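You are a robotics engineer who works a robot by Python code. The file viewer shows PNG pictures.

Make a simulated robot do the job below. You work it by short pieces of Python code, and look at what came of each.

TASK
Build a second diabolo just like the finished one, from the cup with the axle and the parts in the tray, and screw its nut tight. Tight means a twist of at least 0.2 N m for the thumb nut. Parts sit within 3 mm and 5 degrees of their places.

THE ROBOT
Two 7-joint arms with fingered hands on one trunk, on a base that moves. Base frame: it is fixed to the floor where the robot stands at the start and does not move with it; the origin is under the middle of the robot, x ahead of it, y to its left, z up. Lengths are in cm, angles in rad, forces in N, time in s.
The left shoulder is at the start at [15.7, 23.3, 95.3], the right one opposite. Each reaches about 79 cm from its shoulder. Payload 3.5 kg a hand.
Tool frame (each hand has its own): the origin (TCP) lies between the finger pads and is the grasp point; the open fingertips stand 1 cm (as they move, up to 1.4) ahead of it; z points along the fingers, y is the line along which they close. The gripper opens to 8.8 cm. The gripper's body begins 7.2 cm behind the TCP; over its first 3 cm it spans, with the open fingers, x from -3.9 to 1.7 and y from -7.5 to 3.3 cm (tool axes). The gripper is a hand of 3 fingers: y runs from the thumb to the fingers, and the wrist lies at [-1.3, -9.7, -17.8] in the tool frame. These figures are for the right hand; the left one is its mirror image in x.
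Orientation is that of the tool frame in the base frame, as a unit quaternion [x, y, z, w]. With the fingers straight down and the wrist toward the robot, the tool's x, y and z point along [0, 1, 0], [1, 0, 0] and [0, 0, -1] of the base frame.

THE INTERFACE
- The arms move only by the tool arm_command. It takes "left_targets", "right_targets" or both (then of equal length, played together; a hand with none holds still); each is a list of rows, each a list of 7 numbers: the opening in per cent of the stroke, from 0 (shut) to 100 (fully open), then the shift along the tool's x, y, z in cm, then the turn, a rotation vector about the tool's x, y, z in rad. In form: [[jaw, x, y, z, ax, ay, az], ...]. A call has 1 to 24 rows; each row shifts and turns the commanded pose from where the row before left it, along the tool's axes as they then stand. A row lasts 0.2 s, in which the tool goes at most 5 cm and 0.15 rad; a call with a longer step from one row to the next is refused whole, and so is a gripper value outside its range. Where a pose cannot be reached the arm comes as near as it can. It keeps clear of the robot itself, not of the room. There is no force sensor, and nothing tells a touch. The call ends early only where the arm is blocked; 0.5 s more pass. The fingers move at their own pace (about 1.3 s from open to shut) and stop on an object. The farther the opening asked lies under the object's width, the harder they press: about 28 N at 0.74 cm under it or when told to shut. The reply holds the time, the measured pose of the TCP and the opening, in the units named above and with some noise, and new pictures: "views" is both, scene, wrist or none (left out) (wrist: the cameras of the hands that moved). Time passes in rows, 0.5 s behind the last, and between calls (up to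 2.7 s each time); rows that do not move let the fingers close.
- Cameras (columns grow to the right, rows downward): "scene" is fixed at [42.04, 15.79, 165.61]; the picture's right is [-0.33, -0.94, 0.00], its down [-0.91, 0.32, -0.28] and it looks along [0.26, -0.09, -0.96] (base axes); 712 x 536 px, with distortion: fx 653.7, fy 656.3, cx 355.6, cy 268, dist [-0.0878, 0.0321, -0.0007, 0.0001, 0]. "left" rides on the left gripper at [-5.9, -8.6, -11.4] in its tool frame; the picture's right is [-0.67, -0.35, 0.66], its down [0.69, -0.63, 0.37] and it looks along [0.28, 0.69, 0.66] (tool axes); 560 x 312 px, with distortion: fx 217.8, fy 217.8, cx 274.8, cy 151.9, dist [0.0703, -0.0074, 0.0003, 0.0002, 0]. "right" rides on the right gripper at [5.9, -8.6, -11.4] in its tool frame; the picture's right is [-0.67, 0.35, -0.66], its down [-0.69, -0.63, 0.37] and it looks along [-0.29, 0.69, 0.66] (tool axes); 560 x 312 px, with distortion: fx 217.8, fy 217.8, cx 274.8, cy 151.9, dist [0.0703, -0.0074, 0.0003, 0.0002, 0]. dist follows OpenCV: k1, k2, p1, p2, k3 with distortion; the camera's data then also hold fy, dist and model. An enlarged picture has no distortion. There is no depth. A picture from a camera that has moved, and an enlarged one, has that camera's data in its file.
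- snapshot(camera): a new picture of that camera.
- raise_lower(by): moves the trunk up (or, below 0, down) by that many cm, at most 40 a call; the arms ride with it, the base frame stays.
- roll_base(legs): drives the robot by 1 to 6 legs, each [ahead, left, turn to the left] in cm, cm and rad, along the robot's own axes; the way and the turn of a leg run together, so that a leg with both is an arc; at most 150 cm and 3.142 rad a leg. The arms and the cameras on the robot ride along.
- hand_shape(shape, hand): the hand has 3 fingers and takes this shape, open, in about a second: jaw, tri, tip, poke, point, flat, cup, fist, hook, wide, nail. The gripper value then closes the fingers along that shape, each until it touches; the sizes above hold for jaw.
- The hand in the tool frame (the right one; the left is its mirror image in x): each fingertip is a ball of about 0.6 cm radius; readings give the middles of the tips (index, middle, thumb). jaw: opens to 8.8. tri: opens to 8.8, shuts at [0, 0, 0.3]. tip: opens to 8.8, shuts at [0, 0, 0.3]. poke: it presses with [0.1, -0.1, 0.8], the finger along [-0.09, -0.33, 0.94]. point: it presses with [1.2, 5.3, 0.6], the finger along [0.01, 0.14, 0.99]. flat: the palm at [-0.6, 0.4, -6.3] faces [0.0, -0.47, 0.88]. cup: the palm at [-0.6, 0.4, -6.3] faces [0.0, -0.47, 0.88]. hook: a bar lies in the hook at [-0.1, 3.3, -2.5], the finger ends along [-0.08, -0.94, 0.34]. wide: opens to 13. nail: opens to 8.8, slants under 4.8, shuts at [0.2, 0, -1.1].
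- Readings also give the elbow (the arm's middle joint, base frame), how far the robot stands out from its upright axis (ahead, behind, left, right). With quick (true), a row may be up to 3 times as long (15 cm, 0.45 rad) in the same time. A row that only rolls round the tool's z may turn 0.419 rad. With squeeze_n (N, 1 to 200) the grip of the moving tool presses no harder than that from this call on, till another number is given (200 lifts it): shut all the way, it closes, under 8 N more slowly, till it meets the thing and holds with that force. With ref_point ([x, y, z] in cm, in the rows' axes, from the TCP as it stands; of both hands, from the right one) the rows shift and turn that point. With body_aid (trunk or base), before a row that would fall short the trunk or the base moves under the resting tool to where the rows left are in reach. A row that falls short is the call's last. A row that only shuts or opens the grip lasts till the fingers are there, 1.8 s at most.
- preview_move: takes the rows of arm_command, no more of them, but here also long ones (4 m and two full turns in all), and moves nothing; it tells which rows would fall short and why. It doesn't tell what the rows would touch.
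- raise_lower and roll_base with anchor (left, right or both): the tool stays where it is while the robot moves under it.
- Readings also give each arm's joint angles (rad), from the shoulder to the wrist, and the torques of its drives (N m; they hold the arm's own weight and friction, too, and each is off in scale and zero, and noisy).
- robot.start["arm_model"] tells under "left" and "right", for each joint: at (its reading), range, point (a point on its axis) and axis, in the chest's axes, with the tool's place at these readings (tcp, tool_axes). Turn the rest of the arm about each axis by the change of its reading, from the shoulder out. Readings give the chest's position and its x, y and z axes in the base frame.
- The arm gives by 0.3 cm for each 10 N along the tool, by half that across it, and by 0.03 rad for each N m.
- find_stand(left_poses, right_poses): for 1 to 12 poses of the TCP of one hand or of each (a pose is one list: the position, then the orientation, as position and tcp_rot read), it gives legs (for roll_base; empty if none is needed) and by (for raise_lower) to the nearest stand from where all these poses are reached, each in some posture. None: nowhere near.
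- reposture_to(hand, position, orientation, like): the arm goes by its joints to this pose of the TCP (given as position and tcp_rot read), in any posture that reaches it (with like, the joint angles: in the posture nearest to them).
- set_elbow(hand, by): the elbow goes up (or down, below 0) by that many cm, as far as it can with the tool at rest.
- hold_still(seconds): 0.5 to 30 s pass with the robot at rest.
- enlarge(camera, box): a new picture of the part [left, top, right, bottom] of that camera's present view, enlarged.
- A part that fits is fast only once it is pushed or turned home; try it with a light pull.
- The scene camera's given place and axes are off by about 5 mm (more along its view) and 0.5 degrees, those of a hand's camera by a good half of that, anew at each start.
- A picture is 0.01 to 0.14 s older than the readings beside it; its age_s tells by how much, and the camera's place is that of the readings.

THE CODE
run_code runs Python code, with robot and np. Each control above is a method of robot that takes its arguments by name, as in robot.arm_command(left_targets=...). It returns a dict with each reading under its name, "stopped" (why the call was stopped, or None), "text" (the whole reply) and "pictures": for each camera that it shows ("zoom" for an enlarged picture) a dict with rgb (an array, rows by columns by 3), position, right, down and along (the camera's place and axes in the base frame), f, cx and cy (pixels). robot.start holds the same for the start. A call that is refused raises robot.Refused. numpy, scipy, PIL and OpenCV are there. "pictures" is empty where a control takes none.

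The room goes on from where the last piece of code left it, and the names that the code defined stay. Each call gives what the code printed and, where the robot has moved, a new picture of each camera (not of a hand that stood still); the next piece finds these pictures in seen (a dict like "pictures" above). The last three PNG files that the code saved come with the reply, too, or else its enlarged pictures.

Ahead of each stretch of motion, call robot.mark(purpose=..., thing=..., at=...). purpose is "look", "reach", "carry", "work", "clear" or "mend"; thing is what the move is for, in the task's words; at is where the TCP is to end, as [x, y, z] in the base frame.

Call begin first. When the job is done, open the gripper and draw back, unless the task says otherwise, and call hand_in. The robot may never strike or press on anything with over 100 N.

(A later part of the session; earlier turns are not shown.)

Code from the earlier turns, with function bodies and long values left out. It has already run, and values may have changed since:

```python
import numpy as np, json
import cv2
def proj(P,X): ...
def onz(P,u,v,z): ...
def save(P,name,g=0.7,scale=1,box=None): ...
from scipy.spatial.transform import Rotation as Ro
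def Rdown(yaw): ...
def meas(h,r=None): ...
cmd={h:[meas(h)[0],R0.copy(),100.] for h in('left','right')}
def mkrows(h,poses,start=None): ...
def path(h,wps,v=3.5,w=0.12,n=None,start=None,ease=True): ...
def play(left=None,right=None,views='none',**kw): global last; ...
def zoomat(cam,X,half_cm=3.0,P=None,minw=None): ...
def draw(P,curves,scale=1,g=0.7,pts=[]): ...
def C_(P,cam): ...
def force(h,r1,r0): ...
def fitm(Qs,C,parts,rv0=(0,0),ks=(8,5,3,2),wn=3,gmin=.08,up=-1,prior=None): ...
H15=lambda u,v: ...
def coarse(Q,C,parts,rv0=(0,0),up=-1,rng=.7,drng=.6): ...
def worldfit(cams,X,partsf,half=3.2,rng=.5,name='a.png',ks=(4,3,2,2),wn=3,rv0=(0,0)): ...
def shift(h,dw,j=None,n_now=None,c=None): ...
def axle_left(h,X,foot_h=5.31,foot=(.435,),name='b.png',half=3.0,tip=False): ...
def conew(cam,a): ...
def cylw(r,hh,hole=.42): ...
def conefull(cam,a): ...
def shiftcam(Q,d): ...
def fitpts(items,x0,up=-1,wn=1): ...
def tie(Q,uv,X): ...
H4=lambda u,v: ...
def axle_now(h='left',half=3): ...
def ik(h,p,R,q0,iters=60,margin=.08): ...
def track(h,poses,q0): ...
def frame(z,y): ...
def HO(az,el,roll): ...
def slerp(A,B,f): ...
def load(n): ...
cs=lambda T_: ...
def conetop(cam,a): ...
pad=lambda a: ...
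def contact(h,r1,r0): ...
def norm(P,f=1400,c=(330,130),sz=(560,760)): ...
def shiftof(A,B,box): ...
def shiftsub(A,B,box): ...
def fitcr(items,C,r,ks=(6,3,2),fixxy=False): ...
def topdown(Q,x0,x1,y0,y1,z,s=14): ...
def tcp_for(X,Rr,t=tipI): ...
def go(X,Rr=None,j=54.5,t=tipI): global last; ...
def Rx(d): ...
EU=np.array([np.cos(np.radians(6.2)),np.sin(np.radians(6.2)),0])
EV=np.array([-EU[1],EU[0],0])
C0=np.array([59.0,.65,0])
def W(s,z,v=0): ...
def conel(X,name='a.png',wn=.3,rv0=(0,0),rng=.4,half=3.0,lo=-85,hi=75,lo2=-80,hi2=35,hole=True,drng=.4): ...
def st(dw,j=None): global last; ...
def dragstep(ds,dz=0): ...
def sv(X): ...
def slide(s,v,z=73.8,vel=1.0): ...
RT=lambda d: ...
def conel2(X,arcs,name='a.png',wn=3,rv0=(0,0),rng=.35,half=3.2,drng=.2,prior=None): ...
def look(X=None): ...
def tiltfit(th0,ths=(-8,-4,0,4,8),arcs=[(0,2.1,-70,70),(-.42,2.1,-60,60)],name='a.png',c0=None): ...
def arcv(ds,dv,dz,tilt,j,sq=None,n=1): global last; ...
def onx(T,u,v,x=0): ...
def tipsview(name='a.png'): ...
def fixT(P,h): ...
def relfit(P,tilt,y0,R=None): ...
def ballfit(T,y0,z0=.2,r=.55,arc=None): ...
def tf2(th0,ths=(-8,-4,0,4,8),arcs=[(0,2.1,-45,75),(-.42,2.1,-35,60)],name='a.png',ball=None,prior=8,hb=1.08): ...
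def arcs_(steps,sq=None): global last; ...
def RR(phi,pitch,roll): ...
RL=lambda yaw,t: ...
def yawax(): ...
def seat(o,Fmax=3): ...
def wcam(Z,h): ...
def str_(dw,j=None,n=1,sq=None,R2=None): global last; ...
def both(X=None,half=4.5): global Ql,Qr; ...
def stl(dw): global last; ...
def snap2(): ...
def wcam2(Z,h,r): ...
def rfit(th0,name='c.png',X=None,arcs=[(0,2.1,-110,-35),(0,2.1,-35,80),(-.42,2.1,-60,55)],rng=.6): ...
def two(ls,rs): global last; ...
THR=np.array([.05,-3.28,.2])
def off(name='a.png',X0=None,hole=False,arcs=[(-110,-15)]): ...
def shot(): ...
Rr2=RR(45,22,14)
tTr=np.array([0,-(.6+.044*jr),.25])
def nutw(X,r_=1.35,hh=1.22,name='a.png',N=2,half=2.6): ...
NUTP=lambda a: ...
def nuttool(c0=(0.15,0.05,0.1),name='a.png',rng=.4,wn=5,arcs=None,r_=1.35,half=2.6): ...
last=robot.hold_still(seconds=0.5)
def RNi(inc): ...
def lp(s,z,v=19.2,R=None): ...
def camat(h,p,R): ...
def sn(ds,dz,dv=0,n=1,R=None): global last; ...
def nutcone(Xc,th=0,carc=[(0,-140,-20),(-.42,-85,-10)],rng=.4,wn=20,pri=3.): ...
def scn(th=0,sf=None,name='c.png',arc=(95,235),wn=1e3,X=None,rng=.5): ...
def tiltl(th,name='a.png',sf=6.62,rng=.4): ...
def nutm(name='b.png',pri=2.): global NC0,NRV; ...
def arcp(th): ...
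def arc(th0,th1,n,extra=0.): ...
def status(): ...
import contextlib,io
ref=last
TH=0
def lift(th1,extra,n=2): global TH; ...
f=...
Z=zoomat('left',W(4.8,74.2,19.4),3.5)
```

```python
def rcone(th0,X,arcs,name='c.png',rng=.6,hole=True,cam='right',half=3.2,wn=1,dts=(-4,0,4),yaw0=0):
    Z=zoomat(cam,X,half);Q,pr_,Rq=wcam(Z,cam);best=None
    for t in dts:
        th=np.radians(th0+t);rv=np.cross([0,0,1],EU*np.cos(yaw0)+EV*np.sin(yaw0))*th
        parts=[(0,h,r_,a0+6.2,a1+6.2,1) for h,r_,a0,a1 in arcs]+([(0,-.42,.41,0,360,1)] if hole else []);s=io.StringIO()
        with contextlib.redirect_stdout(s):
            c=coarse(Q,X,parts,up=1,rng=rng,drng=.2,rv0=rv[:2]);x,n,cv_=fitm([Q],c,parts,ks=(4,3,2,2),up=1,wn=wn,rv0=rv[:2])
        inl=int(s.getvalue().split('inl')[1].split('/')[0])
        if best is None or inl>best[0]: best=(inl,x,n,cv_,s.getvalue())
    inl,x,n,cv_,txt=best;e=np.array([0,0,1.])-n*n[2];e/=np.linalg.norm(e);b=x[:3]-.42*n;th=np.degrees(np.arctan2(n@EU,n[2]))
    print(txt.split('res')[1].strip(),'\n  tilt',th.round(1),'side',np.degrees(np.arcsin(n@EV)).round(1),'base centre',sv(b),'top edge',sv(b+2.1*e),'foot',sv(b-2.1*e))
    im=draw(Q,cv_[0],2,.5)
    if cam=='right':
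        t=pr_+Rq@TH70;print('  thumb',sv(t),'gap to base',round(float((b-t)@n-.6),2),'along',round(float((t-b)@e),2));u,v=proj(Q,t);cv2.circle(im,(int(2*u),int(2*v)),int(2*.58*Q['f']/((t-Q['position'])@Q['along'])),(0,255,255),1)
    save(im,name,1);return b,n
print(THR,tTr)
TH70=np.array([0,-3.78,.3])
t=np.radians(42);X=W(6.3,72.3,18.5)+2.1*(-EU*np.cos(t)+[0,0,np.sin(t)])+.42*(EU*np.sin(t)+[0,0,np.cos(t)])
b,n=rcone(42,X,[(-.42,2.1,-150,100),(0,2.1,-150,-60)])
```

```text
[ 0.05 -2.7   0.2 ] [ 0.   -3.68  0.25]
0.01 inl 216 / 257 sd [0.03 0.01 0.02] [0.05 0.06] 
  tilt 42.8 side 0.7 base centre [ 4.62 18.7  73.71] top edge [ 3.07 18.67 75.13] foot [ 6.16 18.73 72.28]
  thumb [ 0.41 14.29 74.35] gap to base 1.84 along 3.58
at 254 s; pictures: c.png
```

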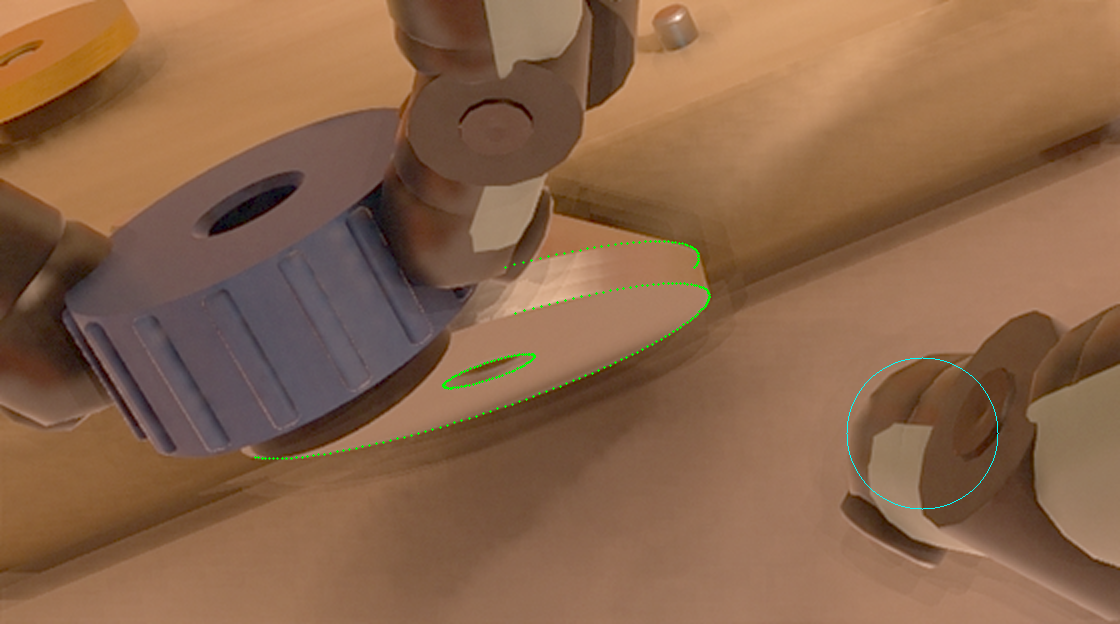

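```python
c=cmd['right']
def D(s,v,z): return EU*s+EV*v+np.array([0,0,z])
pr=path('right',[(c[0]+D(1.5,2.7,-.62),Rr2,70),(c[0]+D(2.95,4.3,-.66),Rr2,70)],n=6)
with contextlib.redirect_stdout(io.StringIO()): play(right=pr)
status()
b,n=rcone(42.8,b+.42*n,[(-.42,2.1,-100,60),(0,2.1,-120,-60)],hole=False)
Z=zoomat('left',W(4.8,74.2,19.4),4.5);save(Z,'a.png',.5,2)
```

```text
BF [ 3.91 18.63 75.28] cmd [ 3.91 18.84 75.15] F [-4.45 -0.32  2.87] [[-0.29, 1.47, 0.19], [0.93, 1.27, 0.4], [-0.04, -1.58, 0.28]] | right thumb [ 3.44 18.46 73.7 ] FR [-1.01  0.02 -0.64]
0.3 inl 70 / 106 sd [0.23 0.03 0.16] [0.2  0.26] 
  tilt 42.5 side 1.3 base centre [ 4.83 18.68 73.55] top edge [ 3.29 18.63 74.97] foot [ 6.38 18.73 72.13]
  thumb [ 3.46 18.47 73.72] gap to base 0.21 along 1.13
at 255 s; pictures: scene, right, c.png, a.png
```

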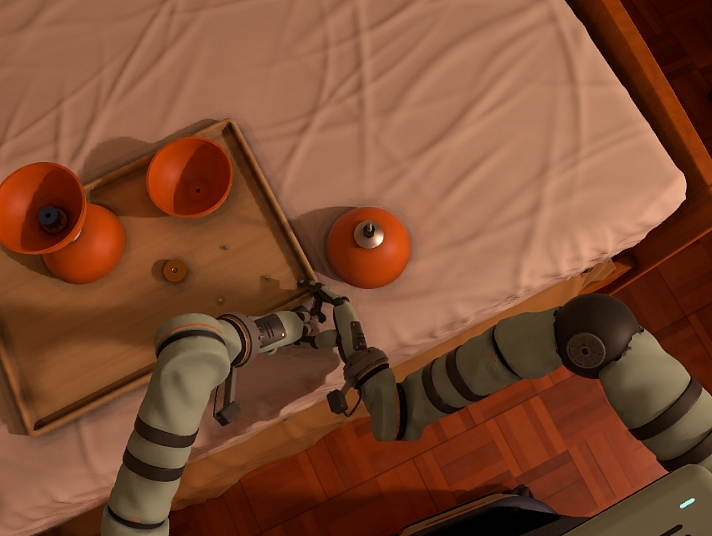

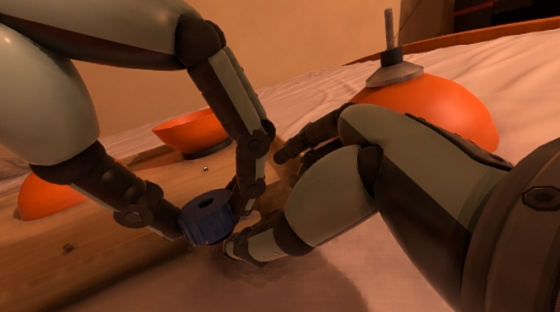

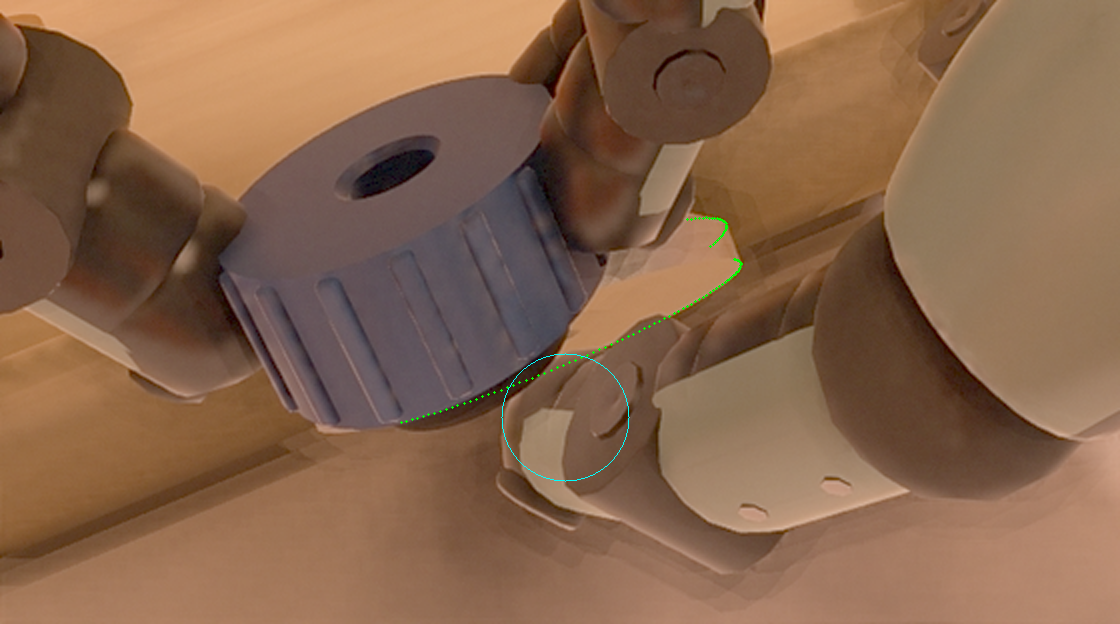

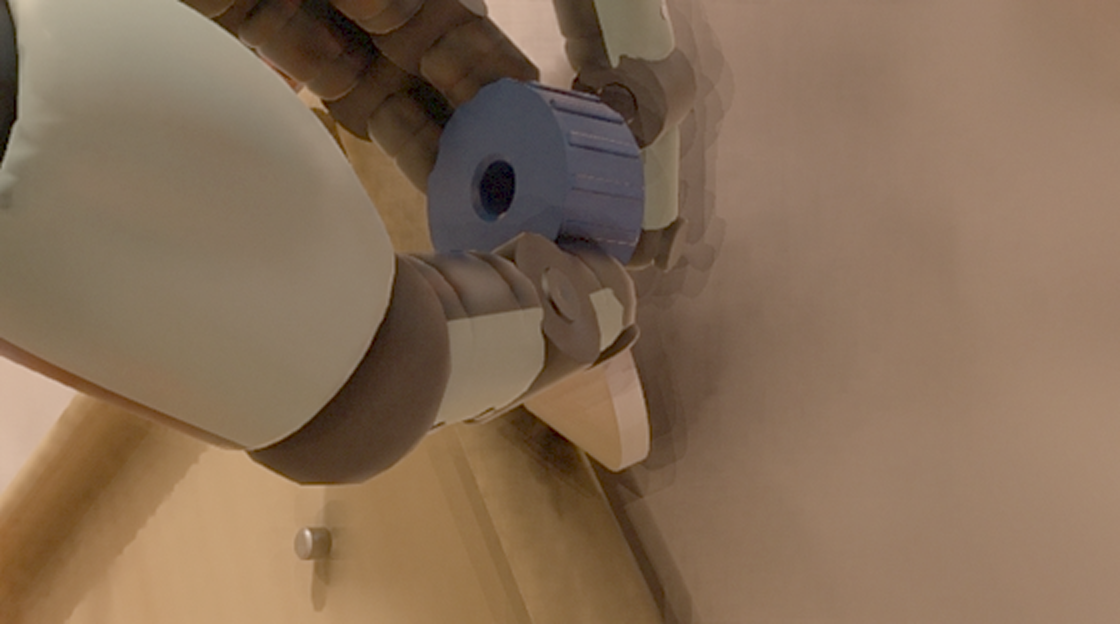

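```python
c=cmd['right'];pr=[(c[0]+D(.12,.2,.02),Rr2,70)]*1
cl=cmd['left']
pl=[tuple(cl)]*2+[(cl[0]+D(-.1,0,.1),cl[1],0),(cl[0]+D(-.25,0,.25),cl[1],0),(cl[0]+D(-.45,.1,.6),cl[1],0),(cl[0]+D(-.6,.5,1.5),cl[1],0),(cl[0]+D(-.3,1.4,2.6),cl[1],0),(cl[0]+D(.2,2.2,3.3),cl[1],0),(cl[0]+D(.4,2.5,3.5),cl[1],0)]
with contextlib.redirect_stdout(io.StringIO()): play(left=pl,right=pr)
status()
b,n=rcone(41,W(4.62,73.7,18.7)+.42*n,[(-.42,2.1,-200,-60),(-.42,2.1,60,160),(0,2.1,-200,-70)],hole=False)
Z=zoomat('left',W(4.8,74.2,19.0),4.0);save(Z,'a.png',.5,2)
```

```text
BF [ 4.21 21.36 78.7 ] cmd [ 4.31 21.34 78.65] F [-0.71 -0.56 -0.77] [[-0.56, 1.5, 0.35], [0.94, 1.3, 0.31], [0.11, -1.62, 0.23]] | right thumb [ 3.61 18.57 73.68] FR [-1.66 -0.41 -0.09]
0.31 inl 123 / 186 sd [0.06 0.01 0.04] [0.06 0.09] 
  tilt 36.3 side -0.9 base centre [ 3.39 18.7  74.39] top edge [ 1.7  18.75 75.63] foot [ 5.08 18.66 73.14]
  thumb [ 3.59 18.67 73.67] gap to base -0.14 along -0.58
at 257 s; pictures: scene, left, c.png, a.png
```

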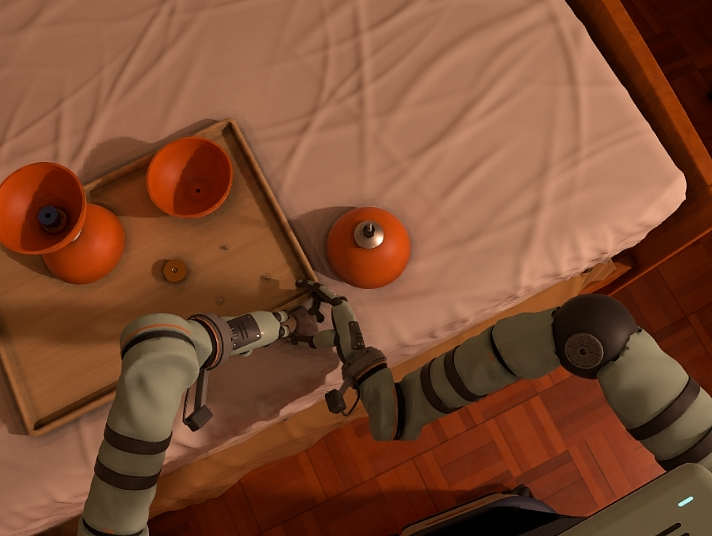

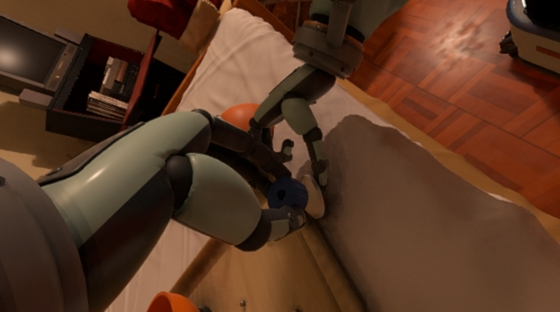

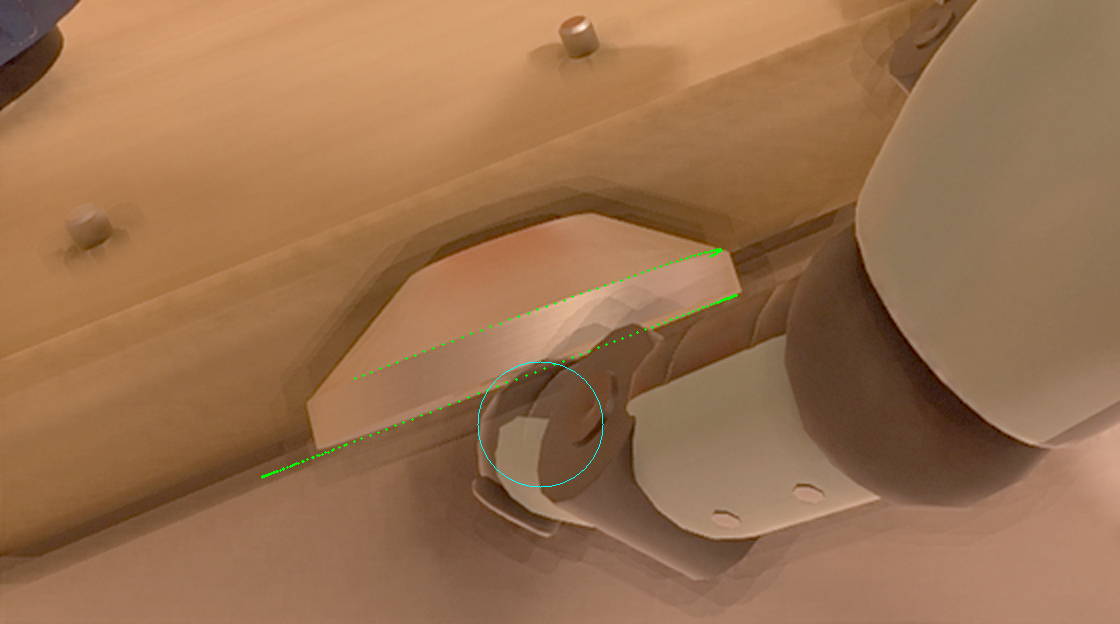

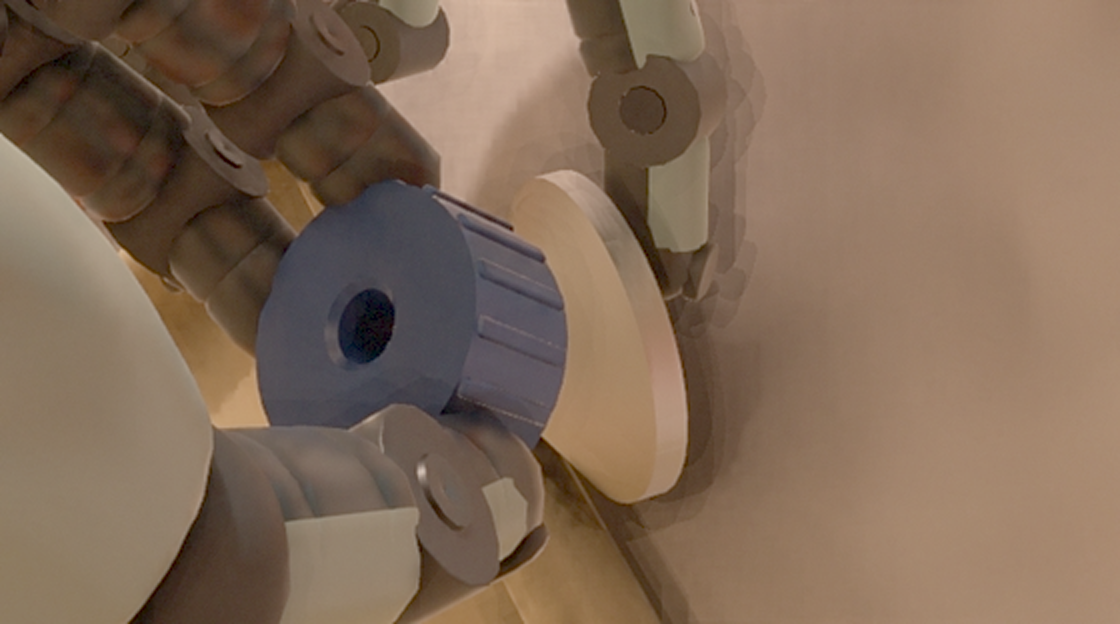

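```python
T0=np.array([3.6,18.65,73.68]);cR=cmd['right'][0].copy()
def tp(s,z,v=18.62): return (cR+D(s-T0[0],v-T0[1],z-T0[2]),Rr2,70)
pr=[tp(3.62,73.85),tp(3.62,74.1),tp(3.75,74.36),tp(3.94,74.62),tp(4.05,74.9),tp(4.18,75.15),tp(4.3,75.3)]
print(robot.preview_move(right_targets=mkrows('right',pr+[tp(4.65,75.5),tp(5.5,75.75)]))['text'][:200])
robot.mark(purpose='mend',thing='fallen metal cone (turn it over against the tray wall)',at=tp(5.4,75.75)[0].tolist())
with contextlib.redirect_stdout(io.StringIO()): play(right=pr)
status()
t=np.radians(78);n=EU*np.sin(t)+[0,0,np.cos(t)]
b,n=rcone(78,W(5.1,74.35,18.6)+.42*n,[(-.42,2.1,-60,170),(0,2.1,120,200)],hole=False,dts=(-8,0,8))
Z=zoomat('left',W(5,74.4,18.8),4.0);save(Z,'a.png',.5,2)
```

```text
every row is in reach
right fingertips at the last pose, as now bent (base frame): [[68.5, 15.8, 77.4], [62.7, 14.6, 77.4], [62.4, 19.8, 75.7]]
BF [ 4.2  21.35 78.68] cmd [ 4.31 21.34 78.65] F [-0.76 -0.08 -0.48] [[-0.56, 1.5, 0.35], [0.94, 1.3, 0.31], [0.01, -1.66, 0.18]] | right thumb [ 4.26 18.47 75.49] FR [-2.85 -0.78  0.15]
0.06 inl 132 / 139 sd [0.05 0.03 0.04] [0.2  0.16] 
  tilt 72.2 side 1.5 base centre [ 5.12 18.62 74.19] top edge [ 4.48 18.6  76.19] foot [ 5.76 18.63 72.2 ]
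  thumb [ 4.25 18.57 75.4 ] gap to base -0.14 along 1.41
at 259 s; pictures: scene, right, c.png, a.png
```

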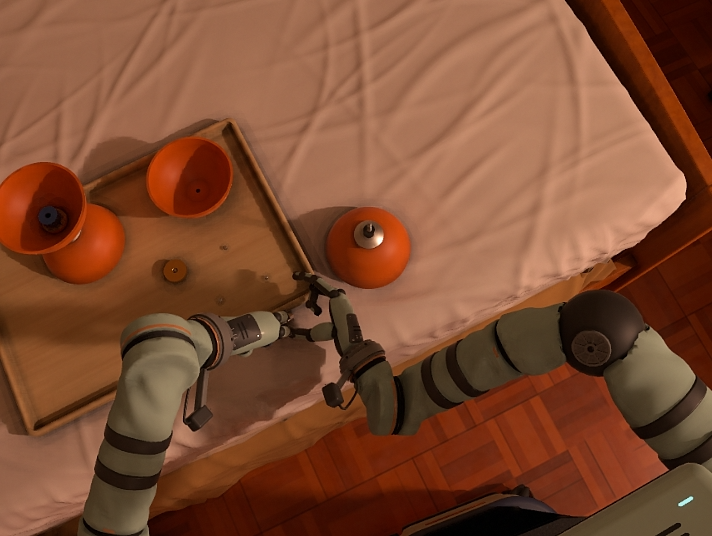

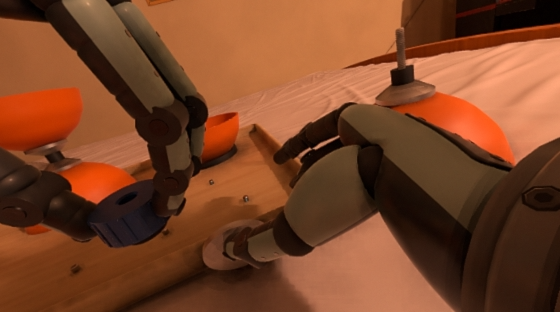

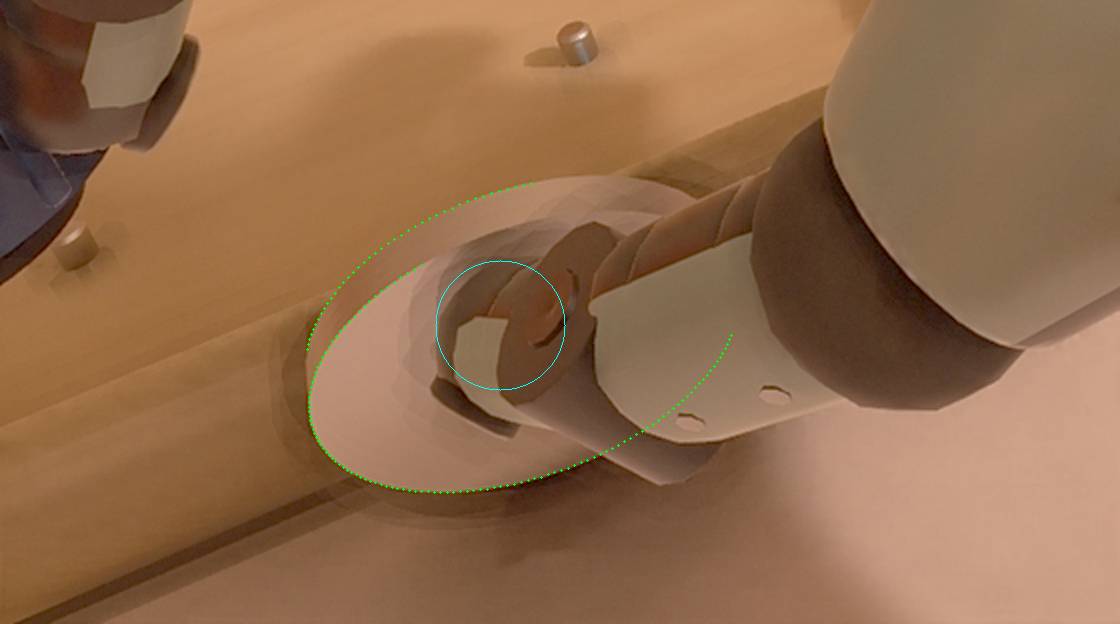

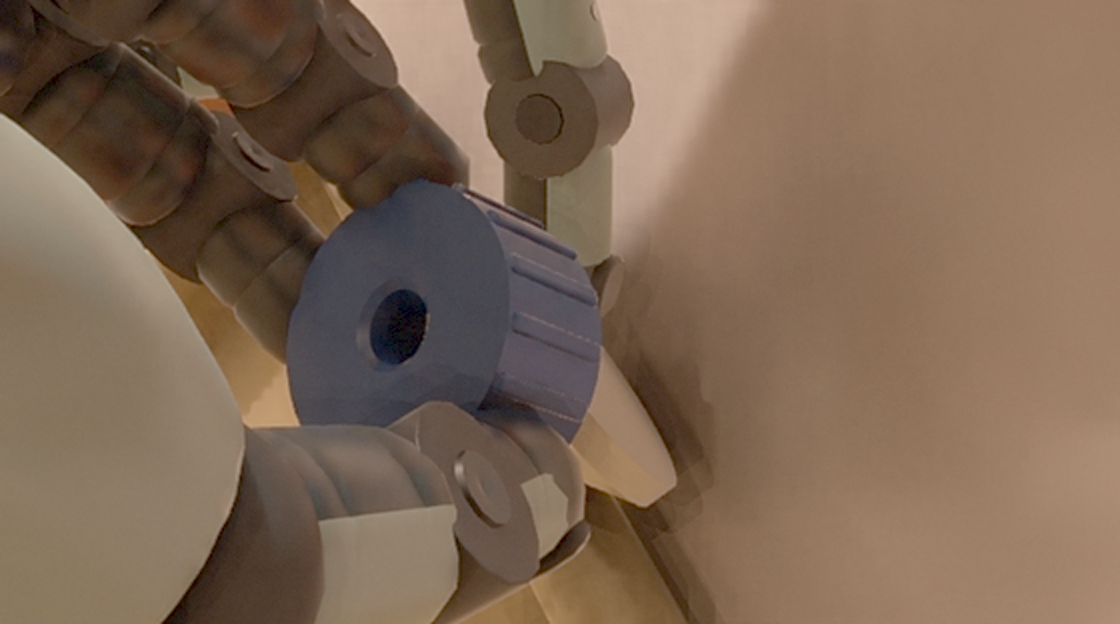

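```python
pr=[tp(4.45,75.42,18.68),tp(4.68,75.53,18.7),tp(4.9,75.62,18.7),tp(5.1,75.67,18.7),tp(5.25,75.68,18.7)]
with contextlib.redirect_stdout(io.StringIO()): play(right=pr)
status()
t=np.radians(108);n=EU*np.sin(t)+[0,0,np.cos(t)]
b,n=rcone(108,W(5.3,74.35,18.6)+.42*n,[(-.42,2.1,-60,170),(0,2.1,120,200)],hole=False,dts=(-8,0,8))
Z=zoomat('left',W(5,74.4,18.8),4.0);save(Z,'a.png',.5,2)
```

```text
BF [ 4.2  21.35 78.68] cmd [ 4.31 21.34 78.65] F [-0.64 -0.23 -0.6 ] [[-0.56, 1.5, 0.35], [0.94, 1.3, 0.31], [0.01, -1.66, 0.18]] | right thumb [ 5.27 18.69 75.7 ] FR [-3.38 -0.93  0.17]
0.01 inl 139 / 160 sd [0.01 0.   0.01] [0.71 0.27] 
  tilt 113.3 side 0.7 base centre [ 5.02 18.59 74.42] top edge [ 5.85 18.6  76.35] foot [ 4.19 18.58 72.49]
  thumb [ 5.25 18.69 75.7 ] gap to base -0.31 along 1.27
at 260 s; pictures: scene, right, c.png, a.png
```

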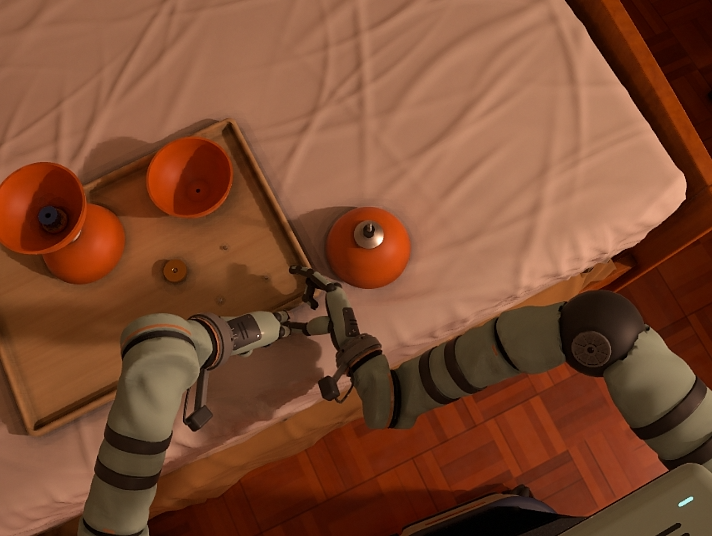

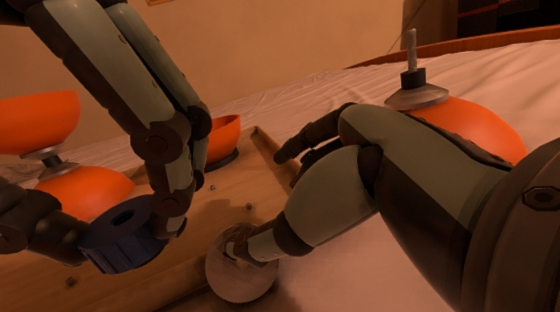

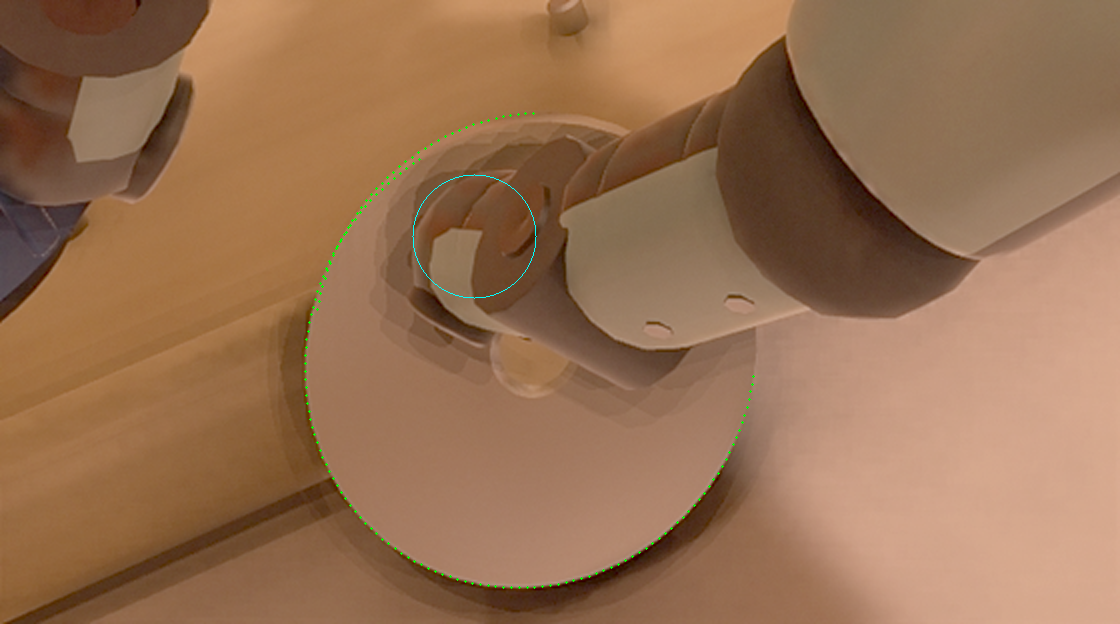

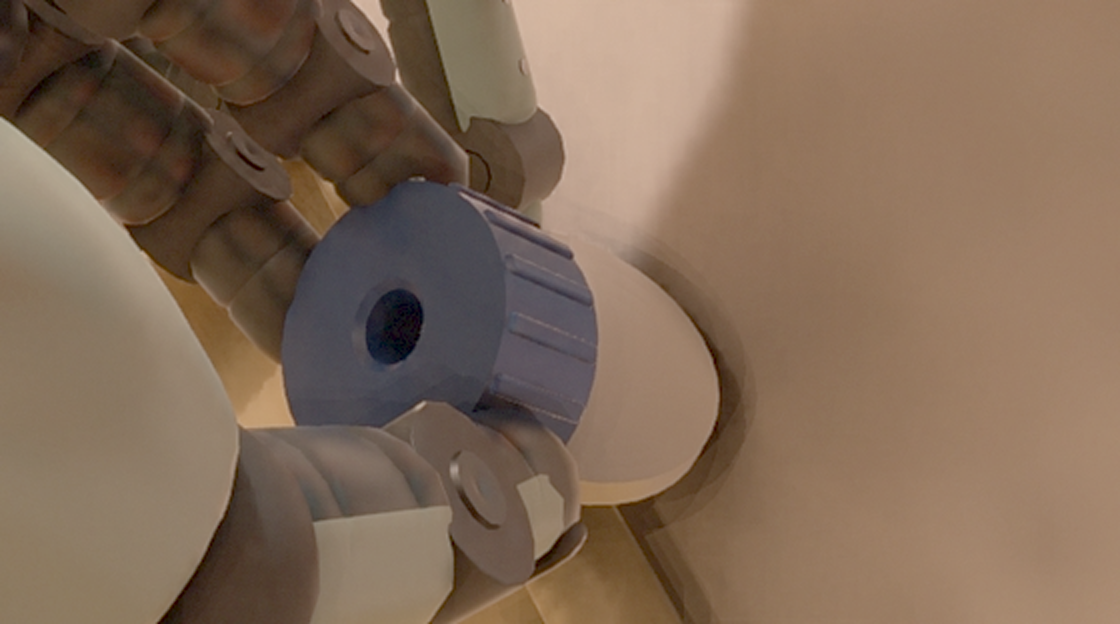

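```python
S=C_(robot.snapshot(camera='scene')['pictures']['scene'],'scene')
for uv in [(266,278),(220,300),(177,323),(224,247)]: 
    X=onz(S,*uv,73.3);print(X,sv(X))
print('washer',onz(S,175,270,74.2))
for inc in (45,55,62):
    R=RNi(inc);g=W(5.6,74.3,18.6)
    print(inc,robot.preview_move(left_targets=mkrows('left',[(W(11,76,24),RNi(10),50),(W(2,79,19),R,60),(g,R,60),(g+[0,0,8],R,0),(np.array([69.15,4.1,86]),Rdown(-75),0),(np.array([69.15,4.1,81.5]),Rdown(-75),0)]))['text'][:300])
AXW=np.array([69.4,4.15,83.5])
for phi,pt,ro,dist,z in [(45,22,14,9,80),(30,10,20,9,79.5),(20,10,10,9,79),(35,5,25,9,79.5),(10,10,10,9,79)]:
    R=RR(phi,pt,ro);h=EU*np.cos(np.radians(phi))+EV*np.sin(np.radians(phi));p=np.r_[(AXW-h*dist)[:2],z];Q=camat('right',p,R)
    d=Q['position']-AXW;print(phi,pt,ro,p,'cam',Q['position'],'el',np.degrees(np.arcsin(d[2]/np.linalg.norm(d))).round(1),'az',np.degrees(np.arctan2(d[1],d[0])).round(0),'px',np.round(proj(Q,AXW)),np.round(proj(Q,AXW-[0,0,5])),robot.preview_move(right_targets=mkrows('right',[(p,R,70)]))['text'][:60].split('\n')[0])
```

```text
[69.83 19.99 73.3 ] [12.85 18.06 73.3 ]
[68.9  27.38 73.3 ] [12.73 25.5  73.3 ]
[67.7  34.31 73.3 ] [12.28 32.53 73.3 ]
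[76.53 24.54 73.3 ] [20.   21.85 73.3 ]
washer [75.22 32.33 74.2 ]
45 every row is in reach
left fingertips at the last pose, as now bent (base frame): [[68.9, 2.4, 81.3], [70.4, 3.0, 81.3], [68.6, 5.6, 81.4]]
55 every row is in reach
left fingertips at the last pose, as now bent (base frame): [[68.9, 2.4, 81.3], [70.3, 3.0, 81.3], [68.6, 5.5, 81.4]]
62 every row is in reach
left fingertips at the last pose, as now bent (base frame): [[68.9, 2.4, 81.3], [70.4, 3.0, 81.3], [68.6, 5.6, 81.4]]
45 22 14 [63.76 -2.86 80.  ] cam [50.51 -4.14 87.42] el 10.7 az -156.0 px [167. 150.] [191. 198.] every row is in reach
30 10 20 [62.14 -1.17 79.5 ] cam [47.61  0.38 83.82] el 0.8 az -170.0 px [176. 162.] [200. 210.] every row is in reach
20 10 10 [61.32  0.18 79.  ] cam [47.79  3.84 84.97] el 3.9 az -179.0 px [163. 162.] [196. 206.] every row is in reach
35 5 25 [62.63 -1.78 79.5 ] cam [47.6  -1.65 82.  ] el -3.8 az -165.0 px [183. 169.] [204. 217.] every row is in reach
10 10 10 [60.76  1.64 79.  ] cam [48.07  7.6  84.97] el 3.9 az 171.0 px [163. 162.] [196. 206.] every row is in reach
at 260 s; pictures: scene
```

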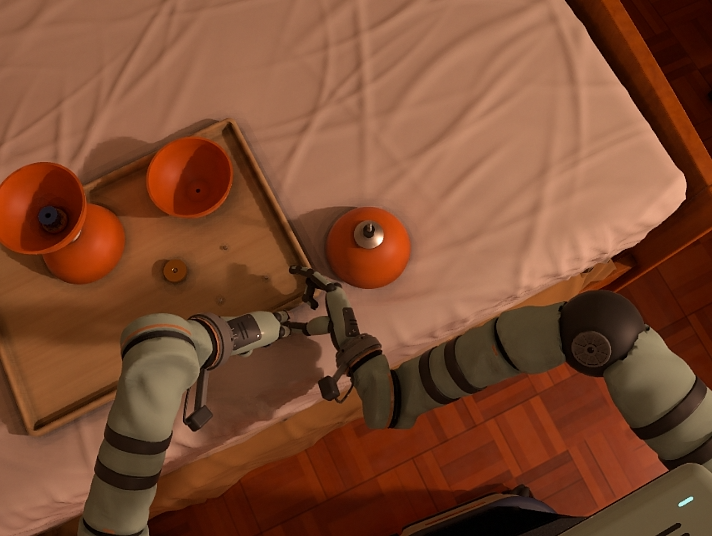

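```python
NC0=np.array([.18,.1,-.32]);NRV=(.03,-.13);x=nutm()
nt=Ro.from_rotvec([x[3]-np.radians(2.2),x[4]+np.radians(.3),0]).as_matrix()@[0,0,-1.]
c=cmd['left'];nw=c[1]@nt;Rn=Ro.from_rotvec(np.cross(nw,[0,0,1])).as_matrix()@c[1]
foot=x[:3]-1.78*nt
tg=W(12.5,73.45,21.8)-Rn@foot
pl=path('left',[(W(11.5,76.0,21.8)-Rn@foot,Rn,0),(tg,Rn,0)],v=2.5,n=8)
RPK=RR(48,12,20);hd=EU*np.cos(np.radians(48))+EV*np.sin(np.radians(48));PPK=np.r_[(AXW-hd*9.5)[:2],79.3]
c=cmd['right']
pr=[(c[0]+D(-.2,0,.1),Rr2,70),(c[0]+D(-.7,-.1,.3),Rr2,70)]
pr+=path('right',[(c[0]+D(-3.5,-3,1.6),Rr2,70),(W(2,79.3,5),RPK,70),(PPK,RPK,70)],v=3.5,start=pr[-1])
print(len(pr),robot.preview_move(right_targets=mkrows('right',pr))['text'][:40])
robot.mark(purpose='mend',thing='thumb nut (set it back on the tray)',at=(tg-[0,0,.5]).tolist())
with contextlib.redirect_stdout(io.StringIO()): play(left=pl,right=pr)
ref=last;x=nutm()
n=EU*np.sin(np.radians(113))+[0,0,np.cos(np.radians(113))]
Z=zoomat('right',W(5.3,74.4,18.6),4);save(Z,'c.png',.5,2)
```

```text
nut tool [ 0.03  0.19 -0.22] [ 2.07 -2.36] incl 5.2 side -1.9 bossF [ 4.23 21.41 78.64] bossR [ 2.6  21.41 78.49]  0.36 inl 77 / 112 
11 every row is in reach
right fingertips a
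nut tool [ 0.07  0.1  -0.28] [ 2.66 -2.34] incl -0.4 side -2.8 bossF [13.33 22.02 73.59] bossR [11.69 22.02 73.6 ]  0.23 inl 91 / 111
at 264 s; pictures: scene, right, left, b.png, c.png
```

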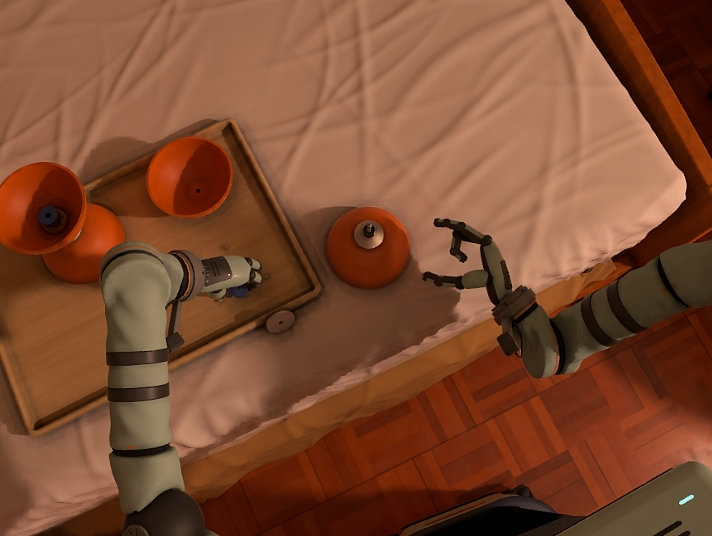

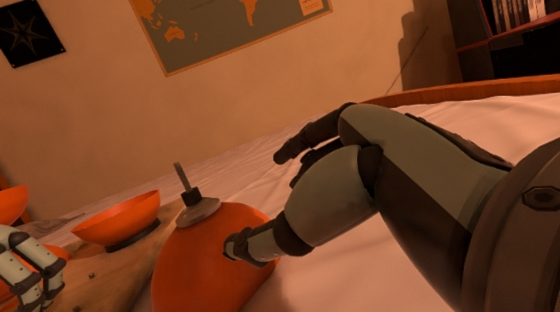

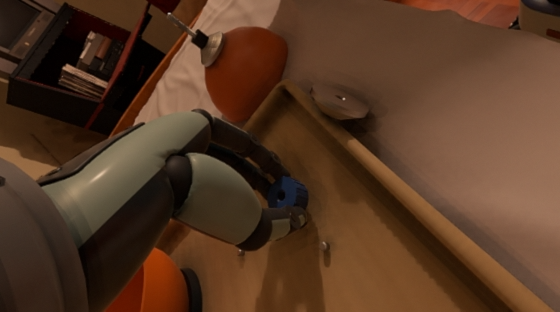

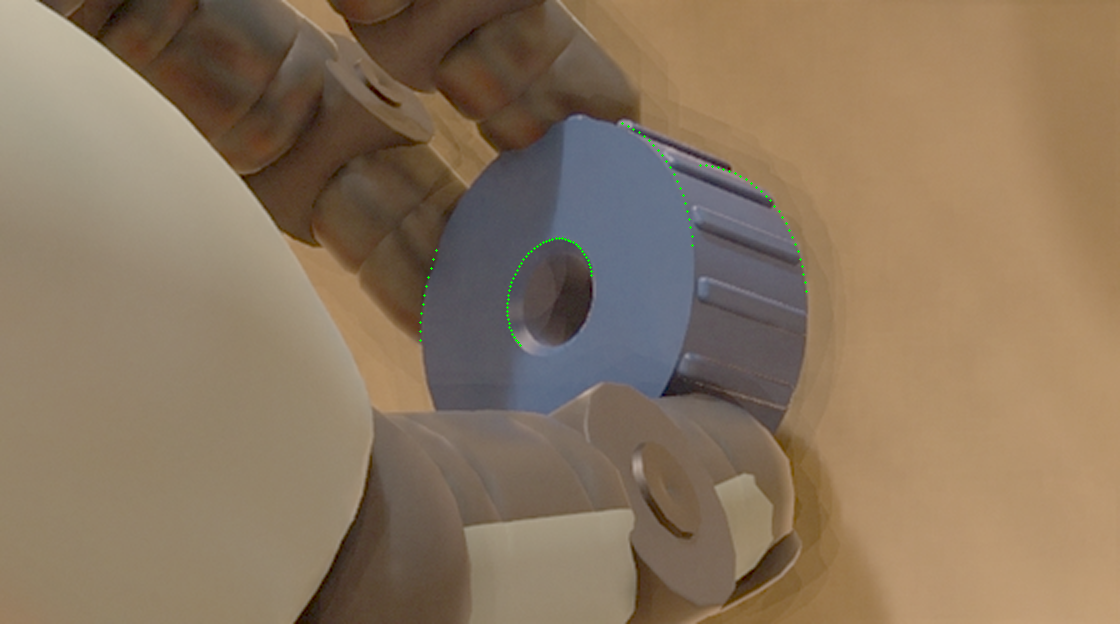

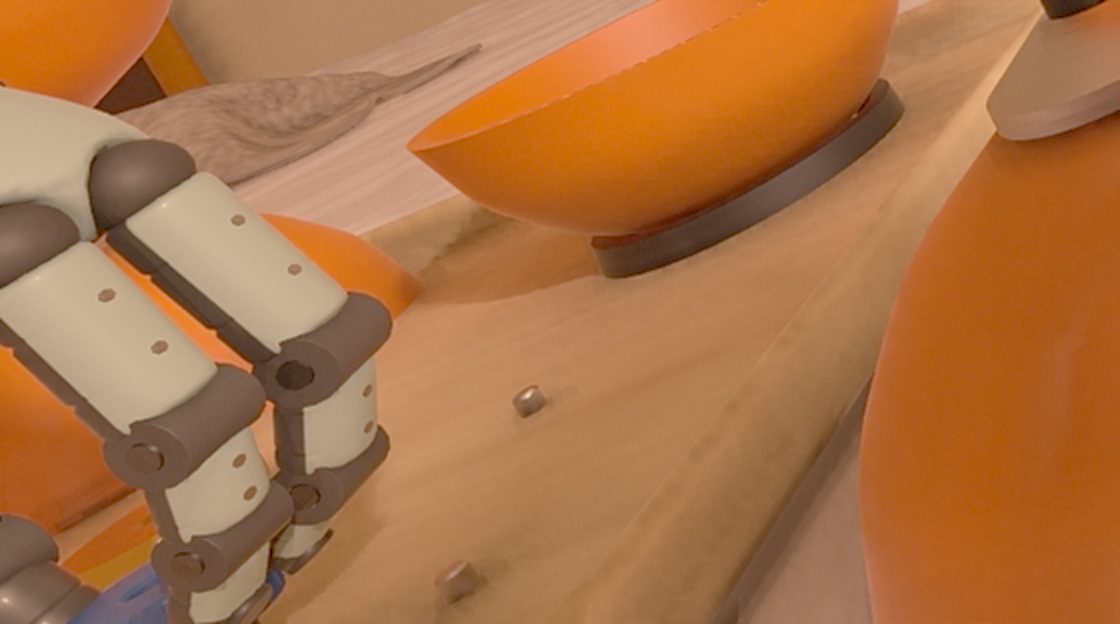

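```python
F=sn(0,-.55,n=2)
for k in range(3):
    if F[2]>1.5: break
    F=sn(0,-.12)
c=cmd['left']
with contextlib.redirect_stdout(io.StringIO()): play(left=[(c[0],c[1],45)])
x=nutm();p,R=meas('left');NUT2=p+R@x[:3];print('nut top',NUT2)
Zs=zoomat('scene',W(5.5,74,18.6),4);Qs=C_(Zs,'scene')
t=np.radians(113);n0=EU*np.sin(t)+[0,0,np.cos(t)];rv=np.cross([0,0,1],EU)*t;X=W(5.6,74.4,18.6)+.42*n0
parts=[(0,-.42,2.1,0,360,1),(0,-.42,.41,0,360,1),(0,0,2.1,130,240,1)]
c_=coarse(Qs,X,parts,up=1,rng=.7,drng=0,rv0=rv[:2]);x,n,cv_=fitm([Qs],c_,parts,ks=(5,3,2,2),up=1,wn=.5,rv0=rv[:2],prior=np.array([0,0,100.]))
print(sv(x[:3]-.42*n),np.degrees(np.arctan2(n@EU,n[2])),np.degrees(np.arcsin(n@EV)));save(draw(Qs,cv_[0],1.5,.55),'c.png',1)
Z=zoomat('left',W(5.8,74.4,18.6),3.5);save(Z,'a.png',.5,2)
```

```text
BF [13.25 21.83 72.95] cmd [13.29 21.81 73.  ] BRz 72.93 F [ 0.36  0.04 -0.22] [[-0.48, 1.37, 0.23], [1.0, 1.2, 0.32], [0.0, -1.68, 0.23]] None
BF [13.42 21.71 72.98] cmd [13.29 21.81 72.88] BRz 72.96 F [-0.14  0.16 -0.25] [[-0.48, 1.37, 0.23], [1.0, 1.2, 0.32], [0.0, -1.68, 0.23]] None
BF [13.28 21.83 72.88] cmd [13.29 21.81 72.76] BRz 72.86 F [ 0.63 -0.22  0.65] [[-0.48, 1.37, 0.23], [1.0, 1.2, 0.32], [0.03, -1.7, 0.18]] None
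BF [13.28 21.84 72.86] cmd [13.29 21.81 72.64] BRz 72.84 F [-1.21  0.97  2.77] [[-0.48, 1.37, 0.23], [1.0, 1.2, 0.32], [0.22, -1.64, 0.26]] None
nut tool [ 0.16  0.03 -0.43] [ 2.81 -1.89] incl 0.1 side -3.0 bossF [13.39 22.   72.87] bossR [11.75 22.   72.87]  0.18 inl 100 / 115 
nut top [69.11 23.84 74.72]
centre [62.85 19.95 74.2 ] tilt deg about x,y [-15.9  111.86] res 0.25 inl 302 / 320 sd [0.   0.   0.01] [0.16 0.06]
[ 5.53 18.76 74.36] 112.99288581834327 1.7419739461390549
at 267 s; pictures: scene, left, b.png, c.png, a.png
```

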